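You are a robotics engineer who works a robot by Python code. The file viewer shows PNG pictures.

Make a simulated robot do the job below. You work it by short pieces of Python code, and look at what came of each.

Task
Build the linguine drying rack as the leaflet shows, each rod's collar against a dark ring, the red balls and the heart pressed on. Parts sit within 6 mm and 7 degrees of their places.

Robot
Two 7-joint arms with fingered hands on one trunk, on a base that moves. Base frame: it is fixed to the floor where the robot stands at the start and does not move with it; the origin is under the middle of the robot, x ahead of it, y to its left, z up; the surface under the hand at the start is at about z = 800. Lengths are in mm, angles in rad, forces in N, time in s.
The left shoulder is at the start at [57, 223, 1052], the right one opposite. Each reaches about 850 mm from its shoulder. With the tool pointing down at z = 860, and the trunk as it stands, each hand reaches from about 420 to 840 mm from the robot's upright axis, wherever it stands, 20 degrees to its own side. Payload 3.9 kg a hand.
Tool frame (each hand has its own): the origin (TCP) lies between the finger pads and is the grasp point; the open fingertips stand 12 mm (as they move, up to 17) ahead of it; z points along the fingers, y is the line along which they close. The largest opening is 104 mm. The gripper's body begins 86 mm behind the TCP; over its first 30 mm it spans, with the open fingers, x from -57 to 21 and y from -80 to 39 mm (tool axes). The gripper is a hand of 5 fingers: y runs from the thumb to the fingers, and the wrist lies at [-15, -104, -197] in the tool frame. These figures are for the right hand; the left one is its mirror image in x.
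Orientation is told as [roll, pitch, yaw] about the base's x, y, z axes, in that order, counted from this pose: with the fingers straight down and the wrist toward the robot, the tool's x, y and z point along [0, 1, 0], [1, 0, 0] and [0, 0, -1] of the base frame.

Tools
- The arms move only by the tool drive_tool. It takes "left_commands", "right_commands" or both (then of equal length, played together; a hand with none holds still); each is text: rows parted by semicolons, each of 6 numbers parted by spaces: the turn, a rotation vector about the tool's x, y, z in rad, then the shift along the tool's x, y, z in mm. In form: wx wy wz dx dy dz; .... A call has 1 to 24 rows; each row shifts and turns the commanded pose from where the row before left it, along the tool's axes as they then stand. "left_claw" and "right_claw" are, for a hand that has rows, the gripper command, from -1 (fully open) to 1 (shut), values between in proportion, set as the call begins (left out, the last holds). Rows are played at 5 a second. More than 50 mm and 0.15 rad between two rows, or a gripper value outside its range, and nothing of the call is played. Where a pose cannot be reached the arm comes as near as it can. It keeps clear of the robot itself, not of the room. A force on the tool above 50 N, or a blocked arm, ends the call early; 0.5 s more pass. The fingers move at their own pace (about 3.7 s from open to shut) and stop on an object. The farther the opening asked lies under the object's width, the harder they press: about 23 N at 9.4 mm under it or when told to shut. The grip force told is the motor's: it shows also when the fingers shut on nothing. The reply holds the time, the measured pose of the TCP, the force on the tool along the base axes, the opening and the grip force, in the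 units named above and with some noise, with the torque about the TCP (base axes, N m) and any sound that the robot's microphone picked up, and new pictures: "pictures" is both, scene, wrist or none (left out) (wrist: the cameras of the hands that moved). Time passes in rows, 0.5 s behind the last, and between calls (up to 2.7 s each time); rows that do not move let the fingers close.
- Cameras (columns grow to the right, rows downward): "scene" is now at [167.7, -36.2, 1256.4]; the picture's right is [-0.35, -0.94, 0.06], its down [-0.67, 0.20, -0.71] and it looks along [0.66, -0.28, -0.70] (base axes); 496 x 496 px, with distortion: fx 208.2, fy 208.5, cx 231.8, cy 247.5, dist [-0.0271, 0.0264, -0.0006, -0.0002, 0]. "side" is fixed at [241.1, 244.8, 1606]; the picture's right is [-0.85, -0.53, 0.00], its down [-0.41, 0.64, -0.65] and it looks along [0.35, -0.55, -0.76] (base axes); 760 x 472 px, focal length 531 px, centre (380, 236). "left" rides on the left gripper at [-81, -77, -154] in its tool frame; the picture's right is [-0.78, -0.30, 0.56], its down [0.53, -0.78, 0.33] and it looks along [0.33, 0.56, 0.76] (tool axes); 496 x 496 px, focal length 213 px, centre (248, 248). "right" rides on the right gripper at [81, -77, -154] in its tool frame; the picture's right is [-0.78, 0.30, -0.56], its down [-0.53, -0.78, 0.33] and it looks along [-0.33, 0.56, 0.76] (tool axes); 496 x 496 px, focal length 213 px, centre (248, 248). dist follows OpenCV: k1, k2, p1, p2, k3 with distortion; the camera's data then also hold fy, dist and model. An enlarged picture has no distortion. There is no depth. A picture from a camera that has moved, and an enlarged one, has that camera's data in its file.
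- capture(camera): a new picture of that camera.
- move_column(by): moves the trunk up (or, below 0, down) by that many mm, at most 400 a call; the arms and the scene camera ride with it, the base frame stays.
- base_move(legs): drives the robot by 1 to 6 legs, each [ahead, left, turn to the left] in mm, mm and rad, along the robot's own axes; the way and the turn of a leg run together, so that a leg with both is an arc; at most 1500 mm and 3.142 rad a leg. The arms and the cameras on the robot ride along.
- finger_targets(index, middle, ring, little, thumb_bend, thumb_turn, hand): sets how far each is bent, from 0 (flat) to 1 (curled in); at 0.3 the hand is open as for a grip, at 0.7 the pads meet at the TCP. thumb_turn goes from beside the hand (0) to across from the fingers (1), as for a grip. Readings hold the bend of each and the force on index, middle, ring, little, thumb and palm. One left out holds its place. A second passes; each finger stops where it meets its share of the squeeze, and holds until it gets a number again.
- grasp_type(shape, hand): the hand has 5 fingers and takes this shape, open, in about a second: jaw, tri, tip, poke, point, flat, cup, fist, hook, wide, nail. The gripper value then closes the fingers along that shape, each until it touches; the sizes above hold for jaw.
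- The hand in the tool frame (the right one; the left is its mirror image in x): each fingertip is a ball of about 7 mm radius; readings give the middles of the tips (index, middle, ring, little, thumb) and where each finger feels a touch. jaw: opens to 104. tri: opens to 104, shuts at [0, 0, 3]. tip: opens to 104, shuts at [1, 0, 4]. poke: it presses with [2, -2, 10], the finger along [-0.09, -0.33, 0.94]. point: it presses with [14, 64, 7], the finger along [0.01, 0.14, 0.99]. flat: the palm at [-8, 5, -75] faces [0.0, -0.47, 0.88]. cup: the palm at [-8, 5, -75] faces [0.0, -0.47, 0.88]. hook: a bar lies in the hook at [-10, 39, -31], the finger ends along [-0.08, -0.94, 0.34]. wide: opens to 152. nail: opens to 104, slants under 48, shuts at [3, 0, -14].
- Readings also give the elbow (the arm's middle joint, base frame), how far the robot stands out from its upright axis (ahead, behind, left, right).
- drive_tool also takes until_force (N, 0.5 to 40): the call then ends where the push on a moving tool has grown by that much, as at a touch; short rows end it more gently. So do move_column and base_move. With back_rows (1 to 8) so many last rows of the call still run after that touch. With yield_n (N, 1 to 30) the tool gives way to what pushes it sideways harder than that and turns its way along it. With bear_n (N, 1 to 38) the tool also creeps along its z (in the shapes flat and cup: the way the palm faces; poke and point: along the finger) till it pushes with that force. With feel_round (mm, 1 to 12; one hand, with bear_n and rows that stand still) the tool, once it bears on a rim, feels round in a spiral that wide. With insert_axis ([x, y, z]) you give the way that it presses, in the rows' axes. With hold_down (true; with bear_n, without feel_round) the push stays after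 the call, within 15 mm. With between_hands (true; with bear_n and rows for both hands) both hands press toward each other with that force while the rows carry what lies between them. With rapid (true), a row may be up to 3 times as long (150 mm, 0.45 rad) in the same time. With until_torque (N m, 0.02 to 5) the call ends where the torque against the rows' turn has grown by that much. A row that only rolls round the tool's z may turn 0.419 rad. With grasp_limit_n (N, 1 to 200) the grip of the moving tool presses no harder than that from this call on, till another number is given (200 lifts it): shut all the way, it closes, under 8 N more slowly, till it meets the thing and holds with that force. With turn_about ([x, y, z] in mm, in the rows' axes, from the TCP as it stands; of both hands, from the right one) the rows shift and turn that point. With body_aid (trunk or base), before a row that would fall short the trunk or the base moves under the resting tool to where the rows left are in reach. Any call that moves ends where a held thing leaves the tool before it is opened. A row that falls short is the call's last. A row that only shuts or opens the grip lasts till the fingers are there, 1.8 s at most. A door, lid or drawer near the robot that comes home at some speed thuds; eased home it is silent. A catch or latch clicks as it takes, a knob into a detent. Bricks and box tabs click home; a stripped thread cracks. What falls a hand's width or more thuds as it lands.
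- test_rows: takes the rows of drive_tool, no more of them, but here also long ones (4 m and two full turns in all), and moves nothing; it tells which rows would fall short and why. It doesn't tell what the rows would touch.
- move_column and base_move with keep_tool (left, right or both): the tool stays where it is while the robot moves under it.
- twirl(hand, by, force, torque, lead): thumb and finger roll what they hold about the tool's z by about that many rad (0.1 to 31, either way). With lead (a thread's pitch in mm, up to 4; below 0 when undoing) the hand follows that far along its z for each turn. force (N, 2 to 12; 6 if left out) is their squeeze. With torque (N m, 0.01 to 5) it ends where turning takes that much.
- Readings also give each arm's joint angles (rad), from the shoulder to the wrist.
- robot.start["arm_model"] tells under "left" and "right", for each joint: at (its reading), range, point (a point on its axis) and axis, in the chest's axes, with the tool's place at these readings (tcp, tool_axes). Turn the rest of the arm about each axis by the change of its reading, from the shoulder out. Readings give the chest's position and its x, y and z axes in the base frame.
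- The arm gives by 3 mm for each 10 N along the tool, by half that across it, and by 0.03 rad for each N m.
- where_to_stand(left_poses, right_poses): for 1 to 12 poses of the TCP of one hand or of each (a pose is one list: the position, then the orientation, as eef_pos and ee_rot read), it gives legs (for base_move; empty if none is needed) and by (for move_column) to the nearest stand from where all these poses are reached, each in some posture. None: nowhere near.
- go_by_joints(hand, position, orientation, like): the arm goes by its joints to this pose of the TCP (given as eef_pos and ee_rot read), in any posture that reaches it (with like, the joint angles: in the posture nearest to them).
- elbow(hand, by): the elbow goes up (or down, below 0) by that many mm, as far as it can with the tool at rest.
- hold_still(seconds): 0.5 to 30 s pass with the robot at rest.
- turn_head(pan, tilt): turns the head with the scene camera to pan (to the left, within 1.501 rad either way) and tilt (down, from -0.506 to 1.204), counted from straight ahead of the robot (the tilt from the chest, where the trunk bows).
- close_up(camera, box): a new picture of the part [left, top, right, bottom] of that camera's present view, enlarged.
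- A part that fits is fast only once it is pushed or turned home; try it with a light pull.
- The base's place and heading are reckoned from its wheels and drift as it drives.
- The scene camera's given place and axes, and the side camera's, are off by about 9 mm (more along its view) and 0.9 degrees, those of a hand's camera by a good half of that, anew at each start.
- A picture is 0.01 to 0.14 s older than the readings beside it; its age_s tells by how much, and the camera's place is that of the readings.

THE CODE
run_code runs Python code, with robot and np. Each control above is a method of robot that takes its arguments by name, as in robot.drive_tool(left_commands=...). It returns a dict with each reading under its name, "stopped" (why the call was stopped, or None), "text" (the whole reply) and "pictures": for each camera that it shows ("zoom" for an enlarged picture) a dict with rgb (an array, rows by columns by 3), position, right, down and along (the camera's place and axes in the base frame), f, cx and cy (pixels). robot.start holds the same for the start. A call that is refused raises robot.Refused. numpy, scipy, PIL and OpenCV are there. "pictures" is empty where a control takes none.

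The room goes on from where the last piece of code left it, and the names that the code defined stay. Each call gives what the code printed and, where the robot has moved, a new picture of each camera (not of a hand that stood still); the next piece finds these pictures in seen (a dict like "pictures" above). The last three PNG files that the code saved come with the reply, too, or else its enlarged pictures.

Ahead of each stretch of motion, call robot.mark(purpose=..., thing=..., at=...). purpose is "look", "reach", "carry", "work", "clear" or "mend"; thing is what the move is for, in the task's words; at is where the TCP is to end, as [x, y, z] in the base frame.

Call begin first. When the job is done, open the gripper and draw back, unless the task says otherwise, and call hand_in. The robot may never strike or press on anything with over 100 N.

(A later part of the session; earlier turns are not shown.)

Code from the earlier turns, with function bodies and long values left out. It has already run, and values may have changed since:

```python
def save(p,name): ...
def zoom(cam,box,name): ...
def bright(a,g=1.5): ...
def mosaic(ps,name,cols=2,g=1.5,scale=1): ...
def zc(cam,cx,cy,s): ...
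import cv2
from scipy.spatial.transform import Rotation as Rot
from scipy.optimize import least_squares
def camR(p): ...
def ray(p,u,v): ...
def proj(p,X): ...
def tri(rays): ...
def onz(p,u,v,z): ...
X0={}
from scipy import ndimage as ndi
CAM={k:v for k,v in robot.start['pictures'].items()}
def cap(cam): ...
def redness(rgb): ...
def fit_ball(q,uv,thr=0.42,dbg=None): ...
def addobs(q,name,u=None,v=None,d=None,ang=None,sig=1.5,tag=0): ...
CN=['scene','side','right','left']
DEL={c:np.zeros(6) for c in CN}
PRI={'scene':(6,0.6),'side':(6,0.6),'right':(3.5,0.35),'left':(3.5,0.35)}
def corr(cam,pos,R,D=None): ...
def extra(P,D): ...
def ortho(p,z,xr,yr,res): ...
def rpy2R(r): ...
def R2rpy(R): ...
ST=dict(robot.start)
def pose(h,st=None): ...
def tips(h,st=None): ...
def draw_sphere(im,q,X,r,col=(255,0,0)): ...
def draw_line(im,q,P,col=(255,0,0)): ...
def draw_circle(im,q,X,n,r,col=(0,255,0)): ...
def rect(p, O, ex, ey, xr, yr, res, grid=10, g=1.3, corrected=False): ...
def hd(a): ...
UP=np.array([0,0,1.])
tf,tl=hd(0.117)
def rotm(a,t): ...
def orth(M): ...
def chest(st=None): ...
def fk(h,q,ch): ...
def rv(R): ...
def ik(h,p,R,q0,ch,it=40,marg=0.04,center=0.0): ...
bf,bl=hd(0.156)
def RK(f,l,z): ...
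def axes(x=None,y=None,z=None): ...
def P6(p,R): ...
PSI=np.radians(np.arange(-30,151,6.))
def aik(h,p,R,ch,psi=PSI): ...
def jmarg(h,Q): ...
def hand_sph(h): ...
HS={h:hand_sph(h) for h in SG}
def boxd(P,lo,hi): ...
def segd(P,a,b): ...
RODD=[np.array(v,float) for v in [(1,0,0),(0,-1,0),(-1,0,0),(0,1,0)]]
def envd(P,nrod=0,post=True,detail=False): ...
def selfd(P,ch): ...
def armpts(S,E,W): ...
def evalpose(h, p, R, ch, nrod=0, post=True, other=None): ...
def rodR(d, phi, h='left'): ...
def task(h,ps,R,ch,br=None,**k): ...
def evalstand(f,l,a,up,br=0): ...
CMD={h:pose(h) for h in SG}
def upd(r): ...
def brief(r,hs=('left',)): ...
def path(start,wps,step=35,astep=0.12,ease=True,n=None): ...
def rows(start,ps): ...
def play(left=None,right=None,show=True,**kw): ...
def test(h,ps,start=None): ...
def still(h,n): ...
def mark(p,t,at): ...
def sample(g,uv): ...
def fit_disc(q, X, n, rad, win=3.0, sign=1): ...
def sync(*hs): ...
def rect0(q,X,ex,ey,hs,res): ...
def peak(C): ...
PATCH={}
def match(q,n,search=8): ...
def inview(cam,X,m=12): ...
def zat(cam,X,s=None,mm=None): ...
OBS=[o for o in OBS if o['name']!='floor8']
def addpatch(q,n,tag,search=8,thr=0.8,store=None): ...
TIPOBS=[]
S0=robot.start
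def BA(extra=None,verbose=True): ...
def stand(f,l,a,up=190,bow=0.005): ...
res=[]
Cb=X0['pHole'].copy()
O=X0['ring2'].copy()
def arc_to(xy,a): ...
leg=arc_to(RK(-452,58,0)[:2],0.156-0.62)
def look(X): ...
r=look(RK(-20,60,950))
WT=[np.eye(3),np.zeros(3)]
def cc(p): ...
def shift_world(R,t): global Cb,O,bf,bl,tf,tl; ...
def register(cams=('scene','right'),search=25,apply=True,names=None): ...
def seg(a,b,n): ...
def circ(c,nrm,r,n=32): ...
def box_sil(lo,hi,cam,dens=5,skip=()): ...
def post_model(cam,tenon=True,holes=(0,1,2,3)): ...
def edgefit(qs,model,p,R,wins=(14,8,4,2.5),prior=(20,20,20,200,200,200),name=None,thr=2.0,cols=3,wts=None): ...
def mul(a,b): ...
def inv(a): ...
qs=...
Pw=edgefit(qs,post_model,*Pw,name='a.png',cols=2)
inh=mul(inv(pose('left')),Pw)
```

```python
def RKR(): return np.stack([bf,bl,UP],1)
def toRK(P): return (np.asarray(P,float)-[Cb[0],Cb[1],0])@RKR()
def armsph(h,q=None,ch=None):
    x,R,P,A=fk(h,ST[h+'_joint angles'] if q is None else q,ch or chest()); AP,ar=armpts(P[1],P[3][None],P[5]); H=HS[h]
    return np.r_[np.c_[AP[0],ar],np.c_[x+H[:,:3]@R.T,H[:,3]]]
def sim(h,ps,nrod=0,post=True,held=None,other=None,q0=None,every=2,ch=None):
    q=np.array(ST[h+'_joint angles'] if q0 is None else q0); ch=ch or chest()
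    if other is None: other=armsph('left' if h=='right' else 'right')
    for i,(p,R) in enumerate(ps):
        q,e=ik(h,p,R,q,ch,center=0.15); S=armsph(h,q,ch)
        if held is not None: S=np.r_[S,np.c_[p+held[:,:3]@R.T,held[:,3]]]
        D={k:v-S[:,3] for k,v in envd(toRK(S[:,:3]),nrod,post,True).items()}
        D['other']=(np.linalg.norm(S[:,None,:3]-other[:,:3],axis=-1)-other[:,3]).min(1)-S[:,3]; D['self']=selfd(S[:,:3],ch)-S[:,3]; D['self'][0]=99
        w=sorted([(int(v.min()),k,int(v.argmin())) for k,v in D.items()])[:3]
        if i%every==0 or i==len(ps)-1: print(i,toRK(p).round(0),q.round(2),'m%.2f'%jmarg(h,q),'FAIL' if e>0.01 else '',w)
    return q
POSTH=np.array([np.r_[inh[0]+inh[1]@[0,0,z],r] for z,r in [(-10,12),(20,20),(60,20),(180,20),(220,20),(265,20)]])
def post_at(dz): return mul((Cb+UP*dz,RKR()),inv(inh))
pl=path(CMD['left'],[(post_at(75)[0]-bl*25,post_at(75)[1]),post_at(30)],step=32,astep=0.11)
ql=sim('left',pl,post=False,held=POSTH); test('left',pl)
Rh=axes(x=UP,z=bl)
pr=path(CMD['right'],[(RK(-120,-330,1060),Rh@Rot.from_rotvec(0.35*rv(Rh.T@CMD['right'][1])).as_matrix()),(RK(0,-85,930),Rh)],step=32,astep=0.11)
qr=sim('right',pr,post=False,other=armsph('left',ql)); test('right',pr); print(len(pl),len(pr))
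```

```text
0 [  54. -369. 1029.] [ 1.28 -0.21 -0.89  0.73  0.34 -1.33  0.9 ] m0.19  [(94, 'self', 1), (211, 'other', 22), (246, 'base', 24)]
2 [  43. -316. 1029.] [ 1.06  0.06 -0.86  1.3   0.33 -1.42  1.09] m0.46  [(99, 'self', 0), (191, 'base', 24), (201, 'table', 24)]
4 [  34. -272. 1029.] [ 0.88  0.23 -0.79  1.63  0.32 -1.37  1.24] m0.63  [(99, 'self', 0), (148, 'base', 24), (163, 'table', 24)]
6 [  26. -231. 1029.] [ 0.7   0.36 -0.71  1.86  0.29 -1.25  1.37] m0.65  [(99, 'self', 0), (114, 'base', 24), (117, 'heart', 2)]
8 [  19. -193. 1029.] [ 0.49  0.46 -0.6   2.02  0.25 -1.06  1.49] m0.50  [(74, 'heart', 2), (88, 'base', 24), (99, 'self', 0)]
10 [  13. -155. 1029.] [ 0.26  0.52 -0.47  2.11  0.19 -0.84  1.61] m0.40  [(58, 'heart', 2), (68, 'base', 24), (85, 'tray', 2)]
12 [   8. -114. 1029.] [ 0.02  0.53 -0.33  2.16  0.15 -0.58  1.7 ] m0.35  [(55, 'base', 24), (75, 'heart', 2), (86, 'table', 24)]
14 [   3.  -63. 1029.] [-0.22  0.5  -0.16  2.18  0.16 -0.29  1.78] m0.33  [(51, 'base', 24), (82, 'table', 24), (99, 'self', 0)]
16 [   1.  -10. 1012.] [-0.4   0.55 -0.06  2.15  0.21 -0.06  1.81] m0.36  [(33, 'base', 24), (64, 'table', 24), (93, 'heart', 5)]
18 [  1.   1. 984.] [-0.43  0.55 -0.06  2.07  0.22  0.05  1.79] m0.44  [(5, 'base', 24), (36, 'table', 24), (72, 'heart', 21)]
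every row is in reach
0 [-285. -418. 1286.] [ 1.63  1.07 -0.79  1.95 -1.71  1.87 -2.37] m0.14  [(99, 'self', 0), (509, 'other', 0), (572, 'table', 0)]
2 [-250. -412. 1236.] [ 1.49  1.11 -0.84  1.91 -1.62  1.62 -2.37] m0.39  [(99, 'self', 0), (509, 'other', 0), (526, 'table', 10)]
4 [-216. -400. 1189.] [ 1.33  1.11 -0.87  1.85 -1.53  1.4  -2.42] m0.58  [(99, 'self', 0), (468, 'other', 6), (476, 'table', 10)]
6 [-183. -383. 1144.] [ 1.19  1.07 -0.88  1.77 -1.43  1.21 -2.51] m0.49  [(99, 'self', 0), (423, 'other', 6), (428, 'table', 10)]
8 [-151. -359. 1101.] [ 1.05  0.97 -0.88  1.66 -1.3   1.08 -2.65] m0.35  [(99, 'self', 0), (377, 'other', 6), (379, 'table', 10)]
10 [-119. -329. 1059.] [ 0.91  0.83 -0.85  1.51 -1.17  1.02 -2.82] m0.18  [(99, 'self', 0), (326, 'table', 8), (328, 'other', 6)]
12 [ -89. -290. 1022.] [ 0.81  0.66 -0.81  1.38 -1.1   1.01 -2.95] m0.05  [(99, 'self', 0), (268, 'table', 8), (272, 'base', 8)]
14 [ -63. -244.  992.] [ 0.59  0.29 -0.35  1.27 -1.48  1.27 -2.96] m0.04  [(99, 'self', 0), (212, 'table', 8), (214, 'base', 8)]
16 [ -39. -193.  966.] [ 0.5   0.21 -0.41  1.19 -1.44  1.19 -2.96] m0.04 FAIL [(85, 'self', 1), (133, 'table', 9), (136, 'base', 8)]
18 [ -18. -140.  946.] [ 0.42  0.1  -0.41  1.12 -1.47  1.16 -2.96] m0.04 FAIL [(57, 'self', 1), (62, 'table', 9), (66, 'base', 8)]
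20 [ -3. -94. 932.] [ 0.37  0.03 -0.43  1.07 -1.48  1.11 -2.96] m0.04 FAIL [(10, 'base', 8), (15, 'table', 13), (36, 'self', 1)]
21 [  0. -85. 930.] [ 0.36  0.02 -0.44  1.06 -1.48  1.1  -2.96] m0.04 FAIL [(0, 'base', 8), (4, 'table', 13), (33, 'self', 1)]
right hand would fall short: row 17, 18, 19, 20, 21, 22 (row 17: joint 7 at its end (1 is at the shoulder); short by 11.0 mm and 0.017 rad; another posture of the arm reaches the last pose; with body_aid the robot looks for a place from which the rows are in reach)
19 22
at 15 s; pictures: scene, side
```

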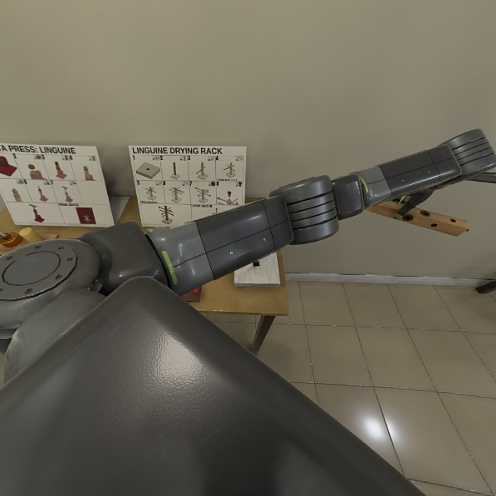

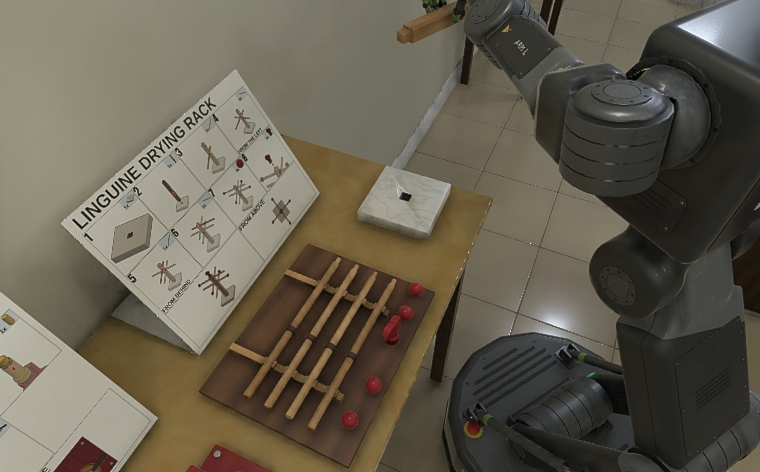

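```python
def postures(h,p,R,step=3,ch=None):
    a=aik(h,p,R,ch or chest())
    if a is None: print('out of reach'); return
    Q,E,W,S=a
    for k in range(0,len(PSI),step): print(int(round(np.degrees(PSI[k]))),Q[0,k].round(2),'%.2f'%jmarg(h,Q[0,k]),'|',Q[1,k,4:].round(2),'%.2f'%jmarg(h,Q[1,k]),toRK(E[k]).round(0))
postures('right',RK(0,-85,930),Rh); print(); postures('right',RK(0,0,930),Rh); print(); postures('left',*post_at(10))
```

```text
-30 [ 0.55 -0.36  0.23  0.84  1.16 -1.47 -0.22] 0.04 | [-1.99  1.47  2.93] 0.04 [-359. -140.  997.]
-12 [ 0.53 -0.24 -0.06  0.84  1.43 -1.34 -0.18] 0.16 | [-1.71  1.34  2.96] 0.04 [-376. -169.  987.]
6 [ 0.56 -0.12 -0.34  0.84  1.72 -1.21 -0.18] 0.28 | [-1.42  1.21  2.96] 0.04 [-388. -201.  985.]
24 [ 0.62 -0.01 -0.63  0.84  2.02 -1.08 -0.22] 0.39 | [-1.12  1.08  2.92] 0.08 [-393. -234.  992.]
42 [ 0.7   0.08 -0.92  0.84  2.35 -0.97 -0.31] 0.48 | [-0.79  0.97  2.83] 0.17 [-392. -265. 1008.]
60 [ 0.81  0.14 -1.22  0.84  2.72 -0.9  -0.45] 0.14 | [-0.42  0.9   2.69] 0.31 [-385. -291. 1030.]
78 [ 0.93  0.16 -1.53  0.84  3.11 -0.87 -0.62] -0.25 | [-0.03  0.87  2.53] 0.48 [-371. -308. 1056.]
96 [ 1.06  0.15 -1.84  0.84 -2.78 -0.89 -0.79] 0.08 | [0.36 0.89 2.35] 0.49 [-353. -316. 1084.]
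114 [ 1.17  0.1  -2.14  0.84 -2.41 -0.96 -0.93] 0.42 | [0.73 0.96 2.21] 0.42 [-332. -314. 1112.]
132 [ 1.26  0.02 -2.44  0.84 -2.07 -1.06 -1.03] 0.13 | [1.07 1.06 2.12] 0.13 [-311. -301. 1136.]
150 [ 1.33 -0.09 -2.72  0.84 -1.76 -1.19 -1.08] -0.16 | [1.38 1.19 2.07] -0.16 [-291. -280. 1154.]

-30 [ 0.39 -0.44  0.04  0.97  1.18 -1.33 -0.18] -0.04 | [-1.96  1.33  2.97] -0.04 [-380.  -92.  984.]
-12 [ 0.41 -0.3  -0.24  0.97  1.45 -1.18 -0.14] 0.10 | [-1.69  1.18  3.01] -0.00 [-394. -128.  972.]
6 [ 0.46 -0.17 -0.51  0.97  1.72 -1.03 -0.14] 0.23 | [-1.42  1.03  3.  ] -0.00 [-401. -168.  970.]
24 [ 0.55 -0.06 -0.78  0.97  2.03 -0.88 -0.19] 0.35 | [-1.11  0.88  2.95] 0.05 [-400. -207.  979.]
42 [ 0.66  0.03 -1.06  0.97  2.39 -0.76 -0.32] 0.43 | [-0.75  0.76  2.82] 0.18 [-393. -243.  996.]
60 [ 0.79  0.08 -1.35  0.97  2.82 -0.68 -0.52] 0.05 | [-0.33  0.68  2.62] 0.38 [-378. -271. 1022.]
78 [ 0.93  0.09 -1.64  0.97 -3.   -0.67 -0.76] -0.14 | [0.14 0.67 2.38] 0.49 [-358. -289. 1053.]
96 [ 1.07  0.06 -1.93  0.97 -2.55 -0.72 -0.98] 0.31 | [0.59 0.72 2.16] 0.46 [-335. -294. 1085.]
114 [ 1.19 -0.01 -2.22  0.97 -2.17 -0.83 -1.14] 0.35 | [0.97 0.83 2.  ] 0.35 [-311. -287. 1117.]
132 [ 1.29 -0.11 -2.49  0.97 -1.84 -0.97 -1.22] 0.07 | [1.3  0.97 1.92] 0.07 [-288. -268. 1145.]
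150 [ 1.36 -0.23 -2.76  0.97 -1.56 -1.12 -1.24] -0.20 | [1.59 1.12 1.9 ] -0.20 [-269. -240. 1166.]

-30 [-0.06 -0.49  0.81  2.01  1.3  -1.21 -0.  ] -0.09 | [-1.84  1.21  3.14] -0.14 [-394.  121.  956.]
-12 [-0.23 -0.29  0.55  2.01  1.42 -0.94  0.06] 0.11 | [-1.72  0.94 -3.08] -0.08 [-405.  199.  940.]
6 [-0.34 -0.06  0.35  2.01  1.55 -0.67  0.1 ] 0.34 | [-1.59  0.67 -3.05] -0.04 [-394.  278.  938.]
24 [-0.41  0.18  0.17  2.01  1.74 -0.39  0.05] 0.50 | [-1.4   0.39 -3.09] -0.08 [-364.  350.  950.]
42 [-0.43  0.44 -0.01  2.01  2.37 -0.14 -0.43] 0.50 | [-0.77  0.14  2.71] 0.29 [-317.  410.  975.]
60 [-0.4   0.69 -0.21  2.01 -2.04 -0.21 -2.17] 0.50 | [1.1  0.21 0.98] 0.50 [-258.  450. 1010.]
78 [-0.27  0.93 -0.49  2.01 -1.67 -0.48 -2.39] 0.50 | [1.47 0.48 0.75] 0.50 [-193.  467. 1052.]
96 [ 0.06  1.12 -0.95  2.01 -1.51 -0.75 -2.4 ] 0.50 | [1.63 0.75 0.74] 0.50 [-128.  459. 1098.]
114 [ 0.68  1.19 -1.71  2.01 -1.38 -1.02 -2.36] 0.50 | [1.76 1.02 0.78] 0.50 [ -70.  428. 1141.]
132 [ 1.21  1.07 -2.38  2.01 -1.26 -1.29 -2.28] 0.19 | [1.88 1.29 0.86] 0.19 [ -23.  375. 1179.]
150 [ 1.45  0.85 -2.76  2.01 -1.12 -1.54 -2.18] -0.20 | [2.02 1.54 0.96] -0.20 [   7.  307. 1207.]
at 15 s; pictures: none, as the robot has not moved
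```

```python
mark('carry','post',post_at(0)[0]); r=play(left=pl)
mark('reach','post (to steady it)',RK(0,-85,930))
r=upd(robot.go_by_joints(hand='right',position=[float(v) for v in RK(0,-85,930)],orientation=[float(v) for v in R2rpy(Rh)],like=[0.9,0.16,-1.45,0.84,-0.1,0.87,2.55]))
CMD['right']=(RK(0,-85,930),Rh); brief(r,('left','right'))
```

```text
t 19.6 stopped: None {'left_touch': [[-5.6, 14.3, 3.8], [11.4, 12.7, 4.1], [26.8, 12.7, -0.2], [42.0, 12.0, -11.4], [-0.4, -18.1, 3.0]], "left joints allow a turn about the tool's z of": [6.283, -3.316]}
  left pos [ 613.8 -441.6  983.9] rpy [-1.577 -0.036  0.15 ] err [-0.8  2.5 -0.4] [-0.005 -0.003 -0.006] F [1.0, -0.4, -3.1] T [-0.02, 0.0, -0.01] w 21.2 gf 23.5 ff [11.9, 5.0, 2.8, 2.8, 22.2, 0.0]
    q [-0.424, 0.56, -0.063, 2.065, 0.117, 0.054, 1.904] elbow [257.0, -61.0, 991.8] chest [134.6, -442.4, 1251.0]
t 26.3 stopped: None {'left_touch': [[-6.1, 13.5, 3.7], [11.3, 14.0, 4.3], [27.2, 13.1, -0.4], [41.5, 12.1, -11.6], [0.1, -18.4, 2.5]]}
  left pos [ 614.9 -440.7  983.2] rpy [-1.579 -0.034  0.151] err [ 0.3  3.4 -1.1] [-0.007 -0.002 -0.005] F [-0.2, -0.2, -1.7] T [0.02, 0.02, -0.01] w 21.2 gf 22.8 ff [12.7, 4.7, 3.0, 1.4, 21.8, 0.1]
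    q [-0.424, 0.552, -0.059, 2.065, -0.021, 0.054, 2.037] elbow [259.0, -61.6, 987.6] chest [136.4, -440.7, 1250.3]
  right pos [ 627.1 -528.4  930.8] rpy [1.569 0.001 0.162] err [0.2 0.7 0.8] [-0.002  0.001  0.002] F [-0.5, 0.1, 0.3] T [0.01, -0.01, 0.01] w 103.9 gf 0.1 ff [0.0, 0.0, 0.1, 0.0, 0.1, 0.1]
    q [0.916, 0.162, -1.484, 0.834, -0.087, 0.878, 2.55] elbow [294.1, -804.1, 1056.9] chest [136.4, -440.7, 1250.3]
at 26 s; pictures: scene, right, left, side
```

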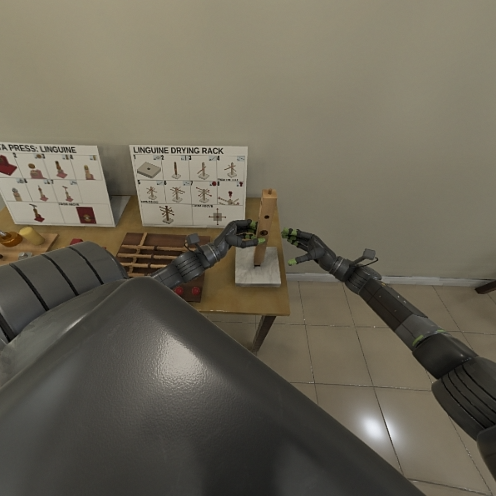

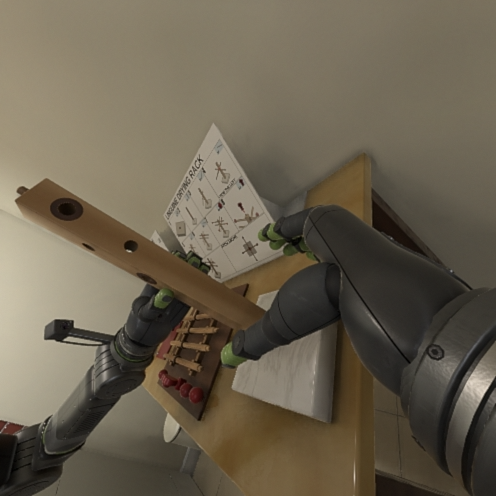

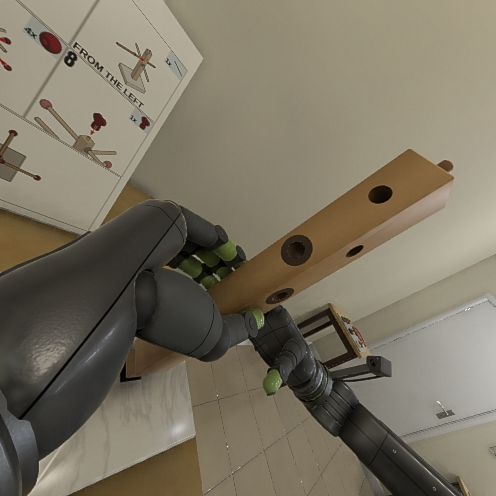

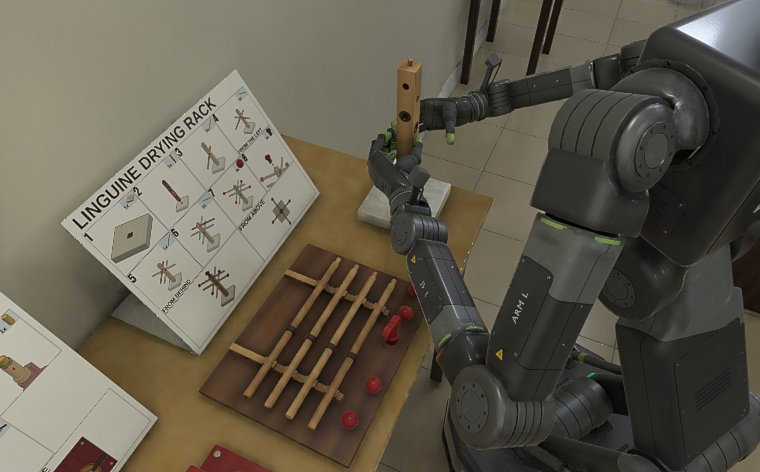

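```python
for c in CN: cap(c)
register(cams=('scene','right','left'),search=6,apply=False)
def base_model(cam):
    E=box_sil((-73.6,-73.6,-29.5),(73.6,73.6,-0.4),cam,dens=4)
    return np.concatenate([e[0] for e in E]),np.concatenate([e[1] for e in E])
qs=[zat('scene',Cb,70),zat('side',Cb,90),zat('right',Cb-bf*30,180),zat('left',Cb-bf*30,170)]
Bw=edgefit(qs,base_model,Cb,RKR(),name='b.png',cols=2,prior=(10,10,2,.1,.1,50)); print(toRK(Bw[0]),rv(RKR().T@Bw[1]))
Pw=mul(pose('left'),inh)
qs=[zat('left',Pw[0]+Pw[1]@[0,0,205],220),zat('right',Pw[0]+Pw[1]@[0,0,150],260),zat('scene',Pw[0]+Pw[1]@[0,0,125],90),zat('side',Pw[0]+Pw[1]@[0,0,200],100),zat('scene',Pw[0]-UP*15,24),zat('left',Pw[0]-UP*15,50)]
Pw=edgefit(qs,post_model,*Pw,name='a.png',wts=[1,1,1,1,.4,.6]); print(mul(inv(pose('left')),Pw)); print(mul(inv(Bw),Pw), mul(inv((Cb,RKR())),Pw))
```

```text
shift [ 1.402 -1.753  3.74 ] [('scene', 'pA', 1.1), ('scene', 'pB', 1.2), ('scene', 'pC', 1.1), ('scene', 'pD', 0.8), ('scene', 'pE', 0.9), ('scene', 'pF', 1.1), ('scene', 'pG', 1.2), ('scene', 'pH', 1.5), ('scene', 'floor2', 0.8), ('scene', 'floor5', 0.6), ('right', 'pA', 3.7), ('right', 'pB', 2.0), ('right', 'pC', 7.2), ('right', 'pD', 5.3), ('right', 'pE', 7.2), ('right', 'pF', 2.8), ('right', 'pH', 5.2), ('left', 'pE', 6.2)]
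fit [-0.68  0.55  2.73 -0.    0.01  2.14] [(98, 0.35), (74, 0.6), (52, 0.21), (21, 0.63)]
[ -0.678   0.55  832.549] [-0.     0.     0.002]
fit [ 0.97 -3.59  1.01 11.26 13.    0.53] [(47, 1.18), (164, 0.55), (198, 0.32), (207, 0.3), (56, 0.29), (3, 1.13)]
(array([123.428,  -4.498,   4.288]), array([[ 0.046, -0.013, -0.999],
       [ 0.999, -0.004,  0.046],
       [-0.005, -1.   ,  0.012]]))
(array([ 2.496, -1.67 , 27.18 ]), array([[ 1.   ,  0.007,  0.012],
       [-0.006,  1.   , -0.004],
       [-0.012,  0.004,  1.   ]])) (array([ 1.822, -1.114, 29.914]), array([[ 1.   ,  0.004,  0.012],
       [-0.004,  1.   , -0.004],
       [-0.012,  0.004,  1.   ]]))
at 26 s; pictures: b.png, a.png
```

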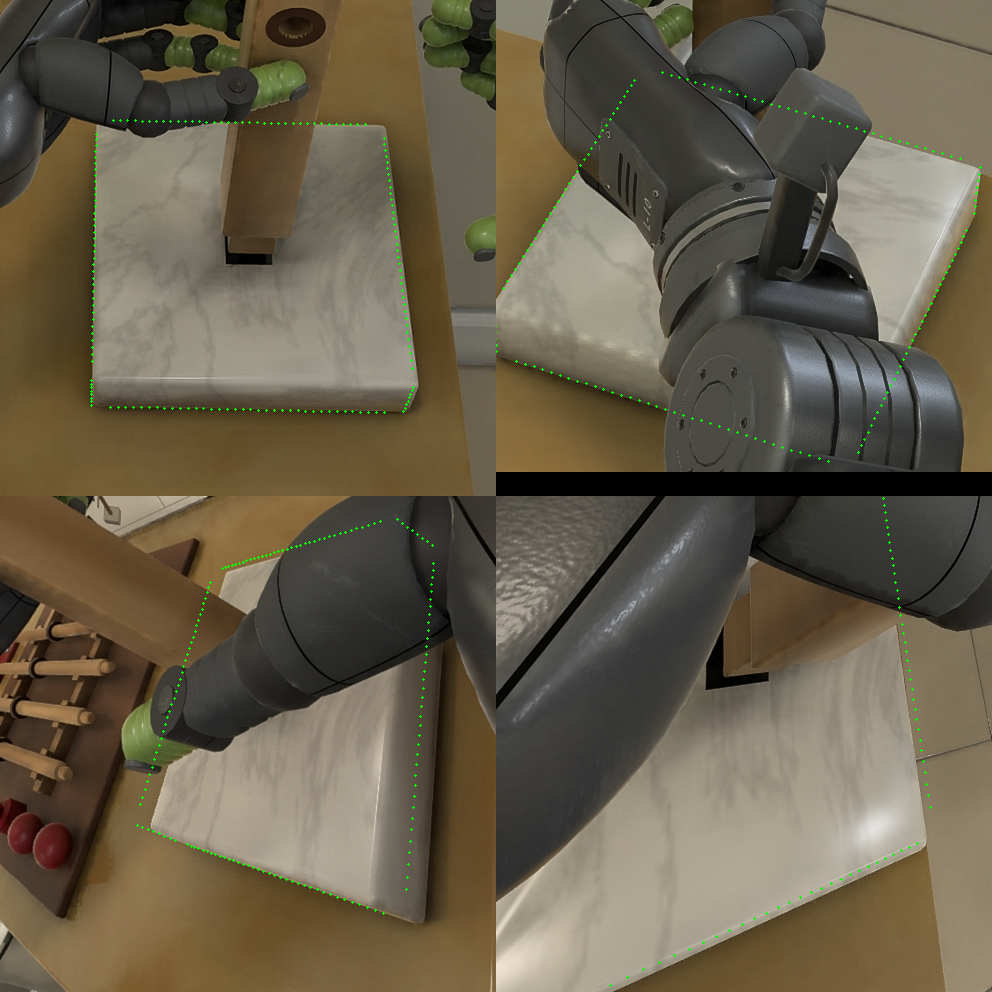

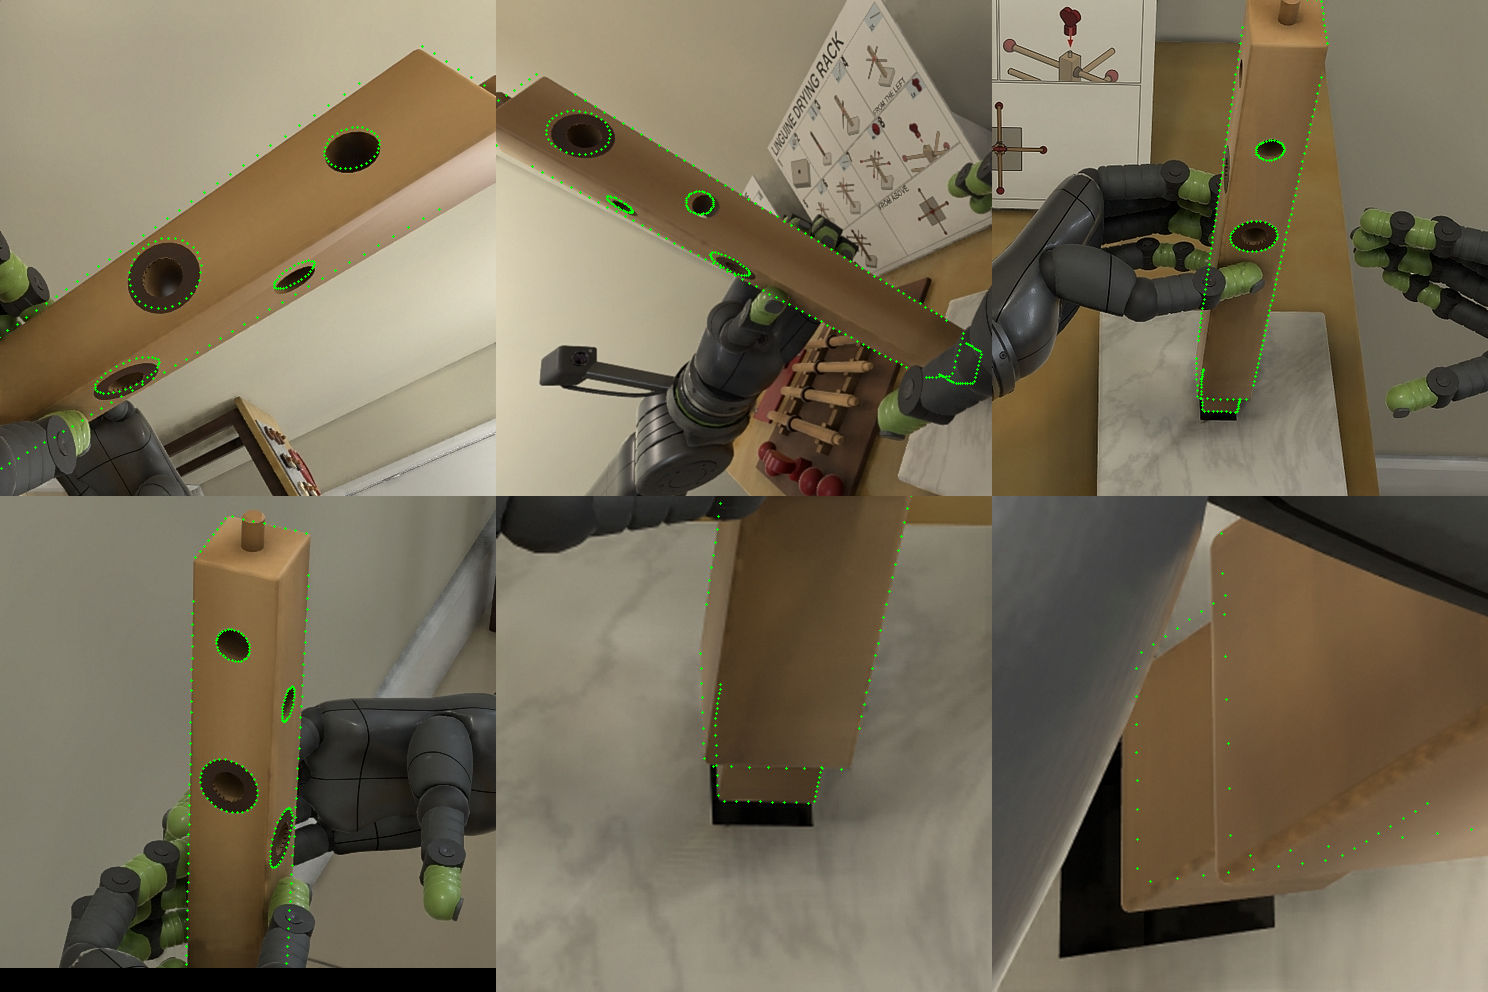

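```python
def shifted(q,d):
    q=dict(q); R=np.stack([q['right'],q['down'],q['along']],1); q['position']=q['position']+R@d[:3]; q['right'],q['down'],q['along']=(R@Rot.from_rotvec(d[3:]/1000).as_matrix()).T; return q
def pj(q,X):
    c=(X-q['position'])@np.stack([q['right'],q['down'],q['along']],1); return np.stack([q['cx']+q['f']*c[...,0]/c[...,2],q['cy']+q['f']*c[...,1]/c[...,2]],-1)
def landmarks(cams,search=10,names=None):
    M=[]
    for cam in cams:
        for n in (names or [k for k in PATCH if k!='pHole']):
            if inview(cam,X0[n]):
                q=zat(cam,X0[n],mm=(150 if n[0]=='f' else 70)+2*search); Y,c=match(q,n,search*(2.5 if n[0]=='f' else 1))
                if c>(0.7 if n[0]=='f' else 0.8): M.append((q,n,proj(cc(q),Y)))
    return M
CP={'side':(.5,.5,.5,1,1,1),'scene':(2,2,2,3,3,3),'left':(3,3,3,8,8,8),'right':(3,3,3,8,8,8)}
def jointfit(items,objs,lms=(),wins=(5,3,1.5,0.9,0.6),name='a.png',cols=3,thr=1.5,d0=None,cp=None,quiet=False):
    cp=cp or CP; on=list(objs); cams=sorted({it[0]['cam'] for it in items}|{m[0]['cam'] for m in lms}); no=6*len(on)
    G=[ndi.gaussian_filter(np.asarray(it[0]['rgb']).astype(float),(1,1,0)) for it in items]; Q=[cc(it[0]) for it in items]; LQ=[cc(m[0]) for m in lms]
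    x=np.zeros(no+6*len(cams)); pri=np.concatenate([objs[n][2] for n in on]+[cp[c] for c in cams]).astype(float)
    for i,c in enumerate(cams):
        if d0 and c in d0: x[no+6*i:no+6*i+6]=d0[c]
    xc=x.copy()
    def T(x,n): i=6*on.index(n); p,R=objs[n][:2]; return p+R@x[i:i+3],R@Rot.from_rotvec(x[i+3:i+6]/1000).as_matrix()
    def C(x,q): i=no+6*cams.index(q['cam']); return shifted(q,x[i:i+6])
    for wmm in wins:
        M=[]
        for k_,(it,g) in enumerate(zip(items,G)):
            q=C(x,Q[k_])
            for n,model in it[1].items():
                p1,R1=T(x,n); P,Tn=model((q['position']-p1)@R1); W=p1+P@R1.T; uv=pj(q,W); dep=(W-q['position'])@q['along']
                ok=(uv[:,0]>3)&(uv[:,0]<g.shape[1]-3)&(uv[:,1]>3)&(uv[:,1]<g.shape[0]-3)&(dep>20)
                if ok.sum()<2: continue
                P,Tn,W,uv=P[ok],Tn[ok],W[ok],uv[ok]; ppm=q['f']/np.median(dep[ok]); w=max(2.0,wmm*ppm)
                t=pj(q,W+0.1*Tn@R1.T)-uv; nn=np.c_[-t[:,1],t[:,0]]; nn/=np.linalg.norm(nn,axis=1)[:,None]
                s=np.arange(-w,w+.01,0.25); U=uv[:,None]+nn[:,None]*s[None,:,None]
                d=np.sqrt(sum(np.gradient(sample(g[...,c],U),0.25,axis=1)**2 for c in range(3))); d=ndi.gaussian_filter1d(d,2,axis=1); k=d.argmax(1)
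                ok=(d.max(1)>thr)&(k>0)&(k<len(s)-1); M.append((k_,n,P[ok],(uv+nn*s[k][:,None])[ok],nn[ok],np.hypot(0.5,ppm*max(0.15,wmm/6)),ppm))
        def res(x):
            TT={n:T(x,n) for n in on}; CC=[C(x,q) for q in Q]
            r=[((pj(CC[k],TT[n][0]+P@TT[n][1].T)-u)*nn).sum(1)/sg for k,n,P,u,nn,sg,_ in M]; r=np.concatenate(r); r=0.7*np.sign(r)*np.sqrt(np.log1p(r*r))
            L=[(pj(C(x,q),X0[m[1]])-m[2])/q['f']/0.0008 for q,m in zip(LQ,lms)]
            return np.concatenate([r,(x-xc)/pri]+[np.sign(l)*2*np.sqrt(np.log1p(l*l/4)) for l in L])
        s_=least_squares(res,x,x_scale=np.minimum(pri,3),max_nfev=15); x=s_.x
    sd=np.sqrt(np.diag(np.linalg.inv(s_.jac.T@s_.jac)))
    if name:
        ims=[]
        for it,q in zip(items,Q):
            im=bright(it[0]['rgb'],1.3).copy(); q=C(x,q)
            for n,model in it[1].items():
                p1,R1=T(x,n)
                for a in pj(q,p1+model((q['position']-p1)@R1)[0]@R1.T):
                    if np.abs(a).max()<3000: cv2.circle(im,(int(a[0]),int(a[1])),1,[(0,255,0),(0,255,255),(255,255,0)][on.index(n)%3],-1)
            ims.append(im[:,132:628] if q['cam']=='side' else im)
        mosaic(ims,name,cols=min(cols,len(ims)),g=1)
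    D={c:x[no+6*i:no+6*i+6] for i,c in enumerate(cams)}
    if not quiet:
        for i,n in enumerate(on): print(n,x[6*i:6*i+6].round(2),'sd',sd[6*i:6*i+6].round(2))
        print({c:d.round(1).tolist() for c,d in D.items()})
    return {n:T(x,n) for n in on},D
def cat(E): return np.concatenate([e[0] for e in E]),np.concatenate([e[1] for e in E])
def hole_model(cam): return cat([seg((-11.15,-11.15,0),(-11.15,11.15,0),14),seg((-11.15,11.15,0),(-4 if abs(cam[1])<100 else 11,11.15,0),10),seg((-11.15,-11.15,0),(-7,-11.15,0),6)])
lms=landmarks(CN); print([(m[0]['cam'],m[1]) for m in lms])
qb=[zat('scene',Cb,70),zat('side',Cb,90),zat('right',Cb-bf*30,180),zat('left',Cb-bf*30,170)]
items=[(q,{'post':post_model}) for q in qs[:4]]+[(q,{'post':post_model,'base':hole_model}) for q in qs[4:]]+[(q,{'base':base_model}) for q in qb]
T_,D_=jointfit(items,{'post':Pw+((10,10,10,50,50,50),),'base':(Cb,RKR(),(.4,.4,.4,.5,.5,3))},lms,wins=(7,5,3,1.5,0.9,0.6),cols=4)
rel=mul(inv(T_['base']),T_['post']); print(rel[0],rv(rel[1]),'tenon end',rel[0]+rel[1]@[0,0,-22])
```

```text
[('scene', 'pA'), ('scene', 'pB'), ('scene', 'pC'), ('scene', 'pD'), ('scene', 'pE'), ('scene', 'pF'), ('scene', 'pG'), ('scene', 'pH'), ('scene', 'floor2'), ('scene', 'floor5'), ('side', 'pA'), ('side', 'pB'), ('side', 'pC'), ('side', 'pD'), ('side', 'pE'), ('side', 'pF'), ('side', 'pG'), ('side', 'pH'), ('right', 'pA'), ('right', 'pB'), ('right', 'pC'), ('right', 'pD'), ('right', 'pE'), ('right', 'pF'), ('right', 'pH'), ('left', 'pE')]
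post [-0.39  0.37 -0.09  0.64  2.37 -4.24] sd [0.21 0.2  0.18 0.55 0.59 1.64]
base [-0.33  0.77  1.02  0.38 -0.22  0.27] sd [0.2  0.2  0.21 0.48 0.48 0.87]
{'left': [0.6, -0.6, 0.8, 6.8, -2.7, -2.3], 'right': [-4.9, -1.4, 2.5, -1.6, 1.6, 5.1], 'scene': [-1.4, -0.3, -0.3, -0.8, 1.5, 2.2], 'side': [-0.1, 0.0, 0.2, -0.1, 0.1, -0.6]}
[ 1.772 -1.494 28.809] [ 0.005  0.015 -0.009] tenon end [ 1.441 -1.392  6.812]
at 26 s; pictures: a.png
```

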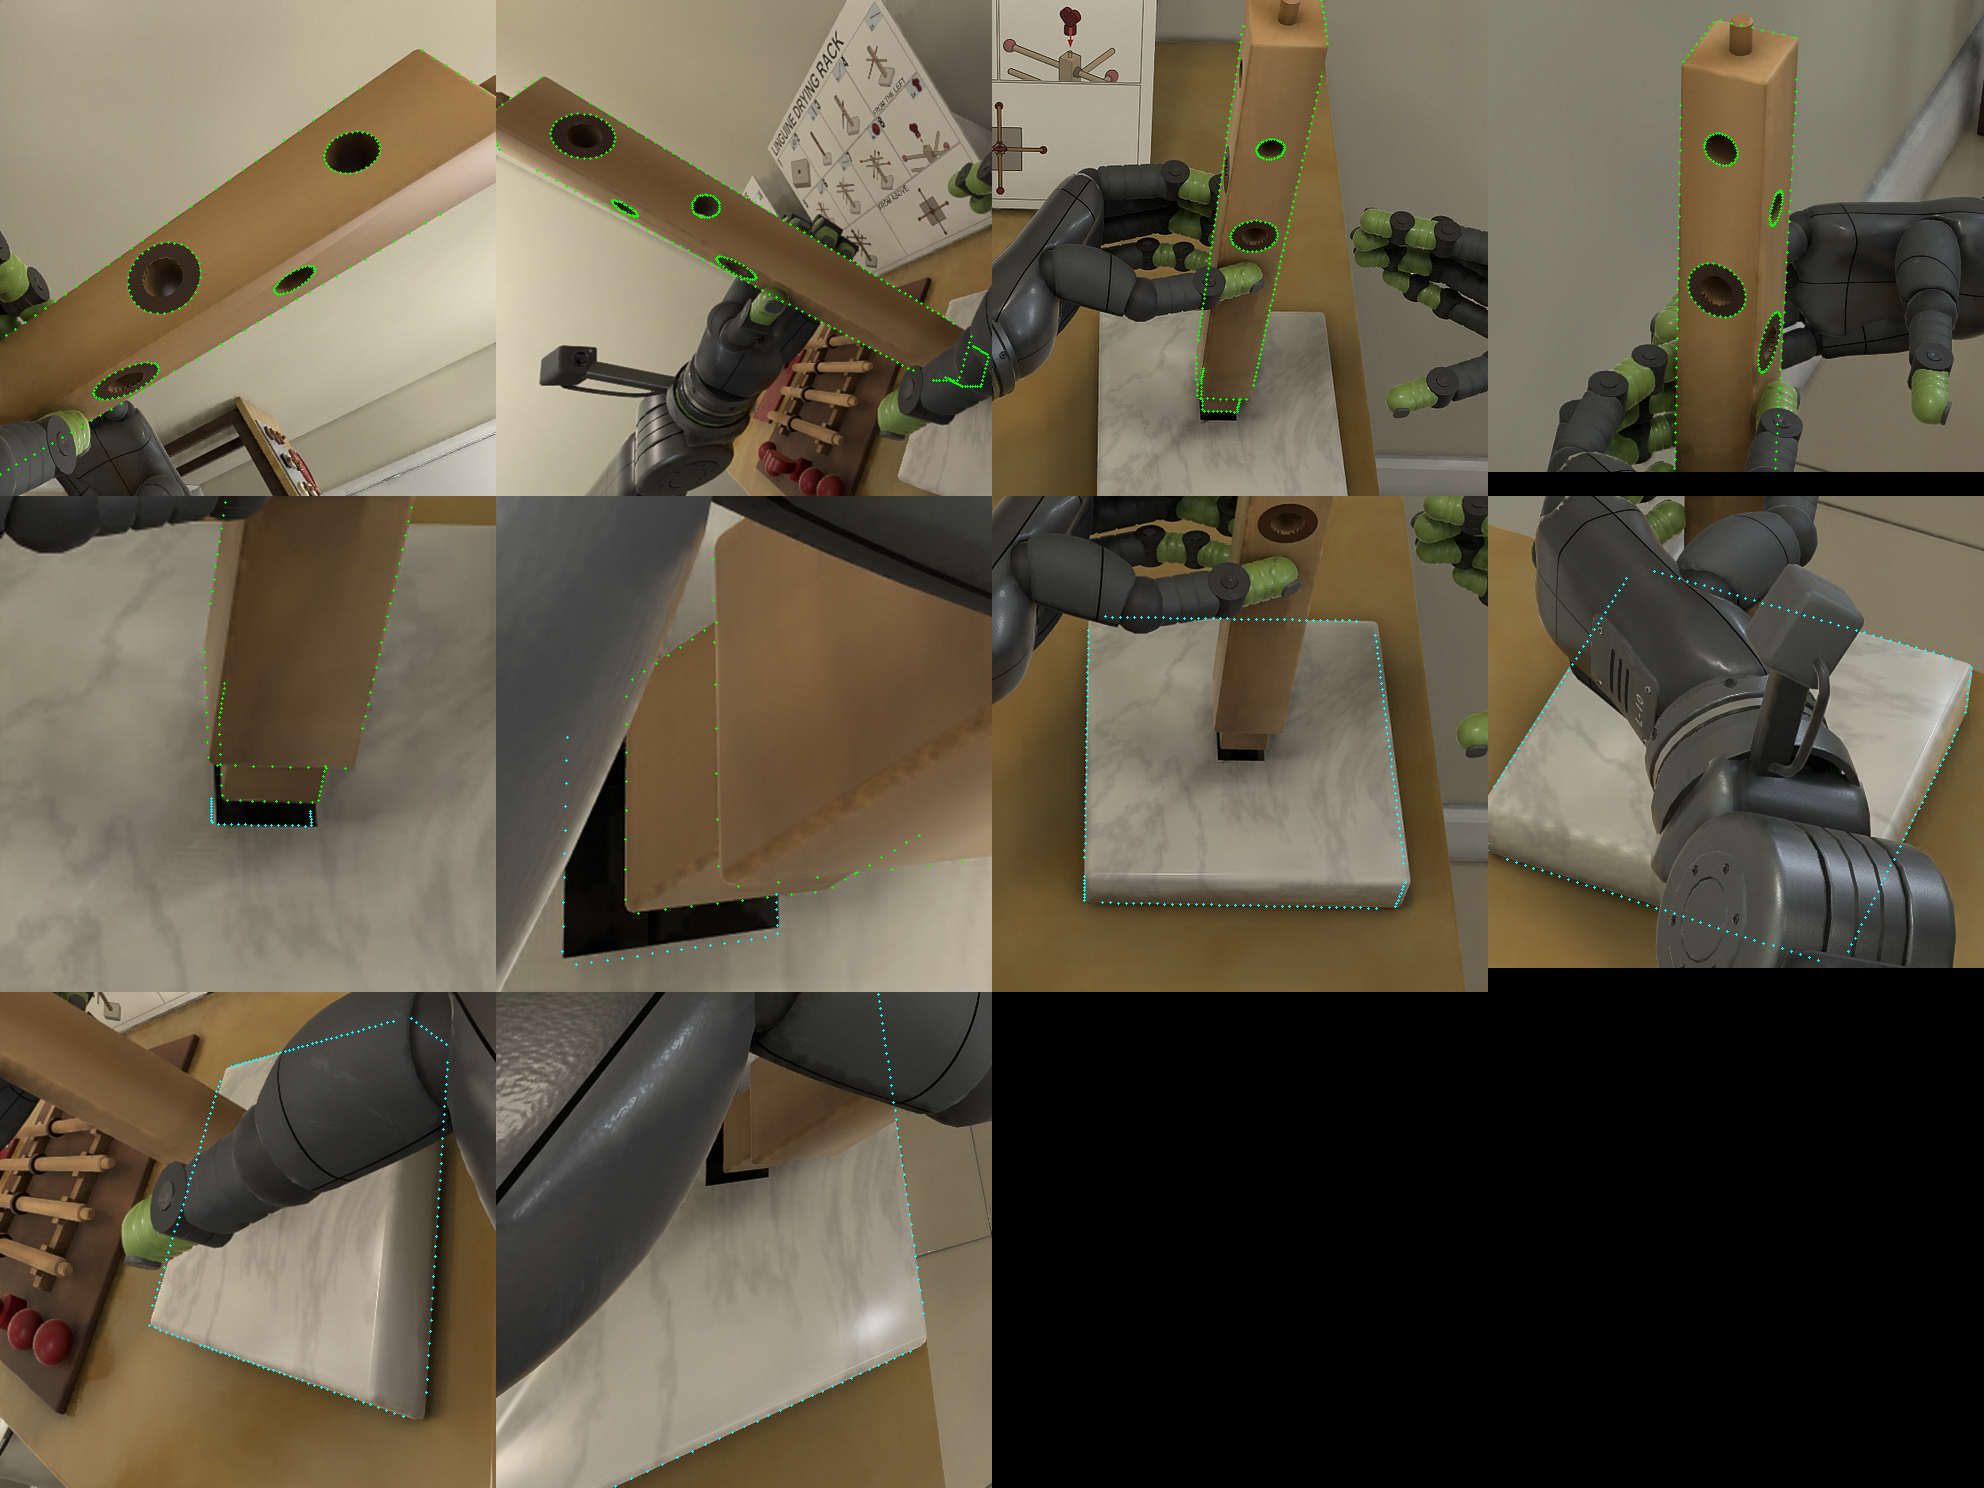

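```python
def delta_to(cur,goal,h='left'):
    return mul(mul(goal,inv(cur)),CMD[h])
Bw=T_['base']; Bw=(Bw[0]+Bw[1]@[0.4,-0.7,0],Bw[1])
g1=delta_to(T_['post'],(Bw[0]+UP*26,Bw[1])); g2=(g1[0]-UP*27,g1[1])
mark('work','post',g2[0])
ps=[g1,g1]+path(g1,[g2],step=2.5,ease=False)
r=play(left=ps,until_force=8); print(r['left_eef_pos'][2]-g2[0][2]-1)
```

```text
t 30.1 stopped: None {'left_touch': [[-6.3, 13.7, 4.2], [10.9, 14.0, 4.0], [27.4, 13.2, 0.2], [43.7, 13.4, -12.2], [-0.2, -18.0, 2.7]], "left joints allow a turn about the tool's z of": [6.283, -3.491]}
  left pos [ 610.9 -443.   953.5] rpy [-1.577 -0.048  0.162] err [-0.3  0.3 -1. ] [-0.001  0.    -0.003] F [1.0, 0.5, -1.5] T [0.02, -0.11, -0.01] w 21.1 gf 22.9 ff [11.8, 5.2, 3.5, 2.7, 22.2, 0.1]
    q [-0.426, 0.487, -0.075, 1.981, -0.047, 0.138, 1.984] elbow [244.1, -78.3, 977.3] chest [136.3, -440.7, 1250.3]
-1.9925357839421167
at 30 s; pictures: scene, left, side
```

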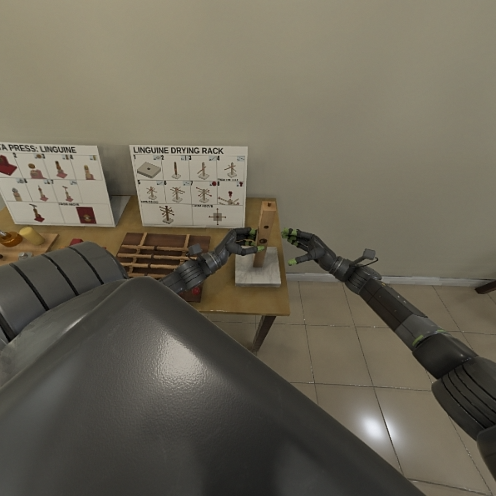

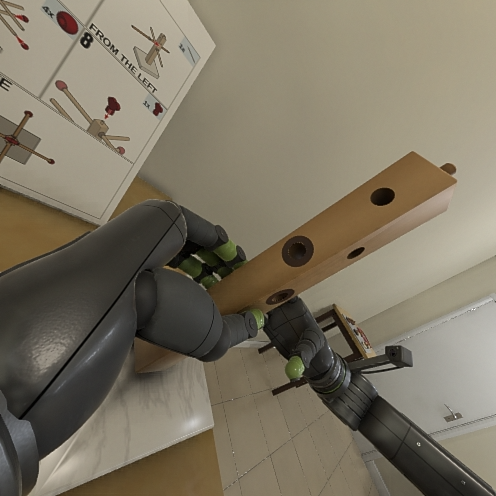

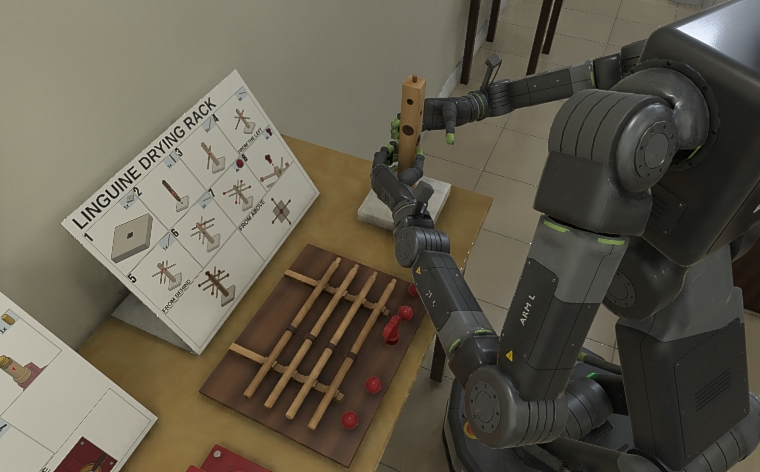

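```python
for c in CN: cap(c)
qa=[zat('scene',Cb,24),zat('left',Cb,60)]
def line(h,d,step,n_still=0):
    ps=path(CMD[h],[(CMD[h][0]+np.asarray(d,float),CMD[h][1])],step=step,ease=False); return ps+[ps[-1]]*n_still
r=play(left=line('left',-UP*7,0.7),until_force=18); print(r.get('left_touch'))
for c in CN: cap(c)
mosaic(qa+[zat('scene',Cb,24),zat('left',Cb,60)],'a.png',g=1.3)
```

```text
t 32.5 stopped: None {'left_touch': [[-5.6, 15.3, 4.7], [9.6, 14.0, 4.1], [26.4, 13.7, 0.2], [42.1, 13.6, -11.6], [-1.3, -17.1, 3.0]], "left joints allow a turn about the tool's z of": [6.283, -3.491], 'heard': 'snap'}
  left pos [ 612.7 -441.8  952. ] rpy [-1.579 -0.05   0.164] err [1.5 1.5 4.5] [-0.002 -0.002 -0.001] F [3.0, 4.0, 7.5] T [0.02, -0.18, 0.05] w 21.3 gf 23.2 ff [13.9, 5.6, 3.4, 2.4, 21.4, 0.0]
    q [-0.422, 0.483, -0.075, 1.967, -0.045, 0.152, 1.983] elbow [244.6, -81.0, 980.8] chest [137.0, -439.9, 1250.1]
[[-5.6, 15.3, 4.7], [9.6, 14.0, 4.1], [26.4, 13.7, 0.2], [42.1, 13.6, -11.6], [-1.3, -17.1, 3.0]]
at 33 s; pictures: scene, side, a.png
```

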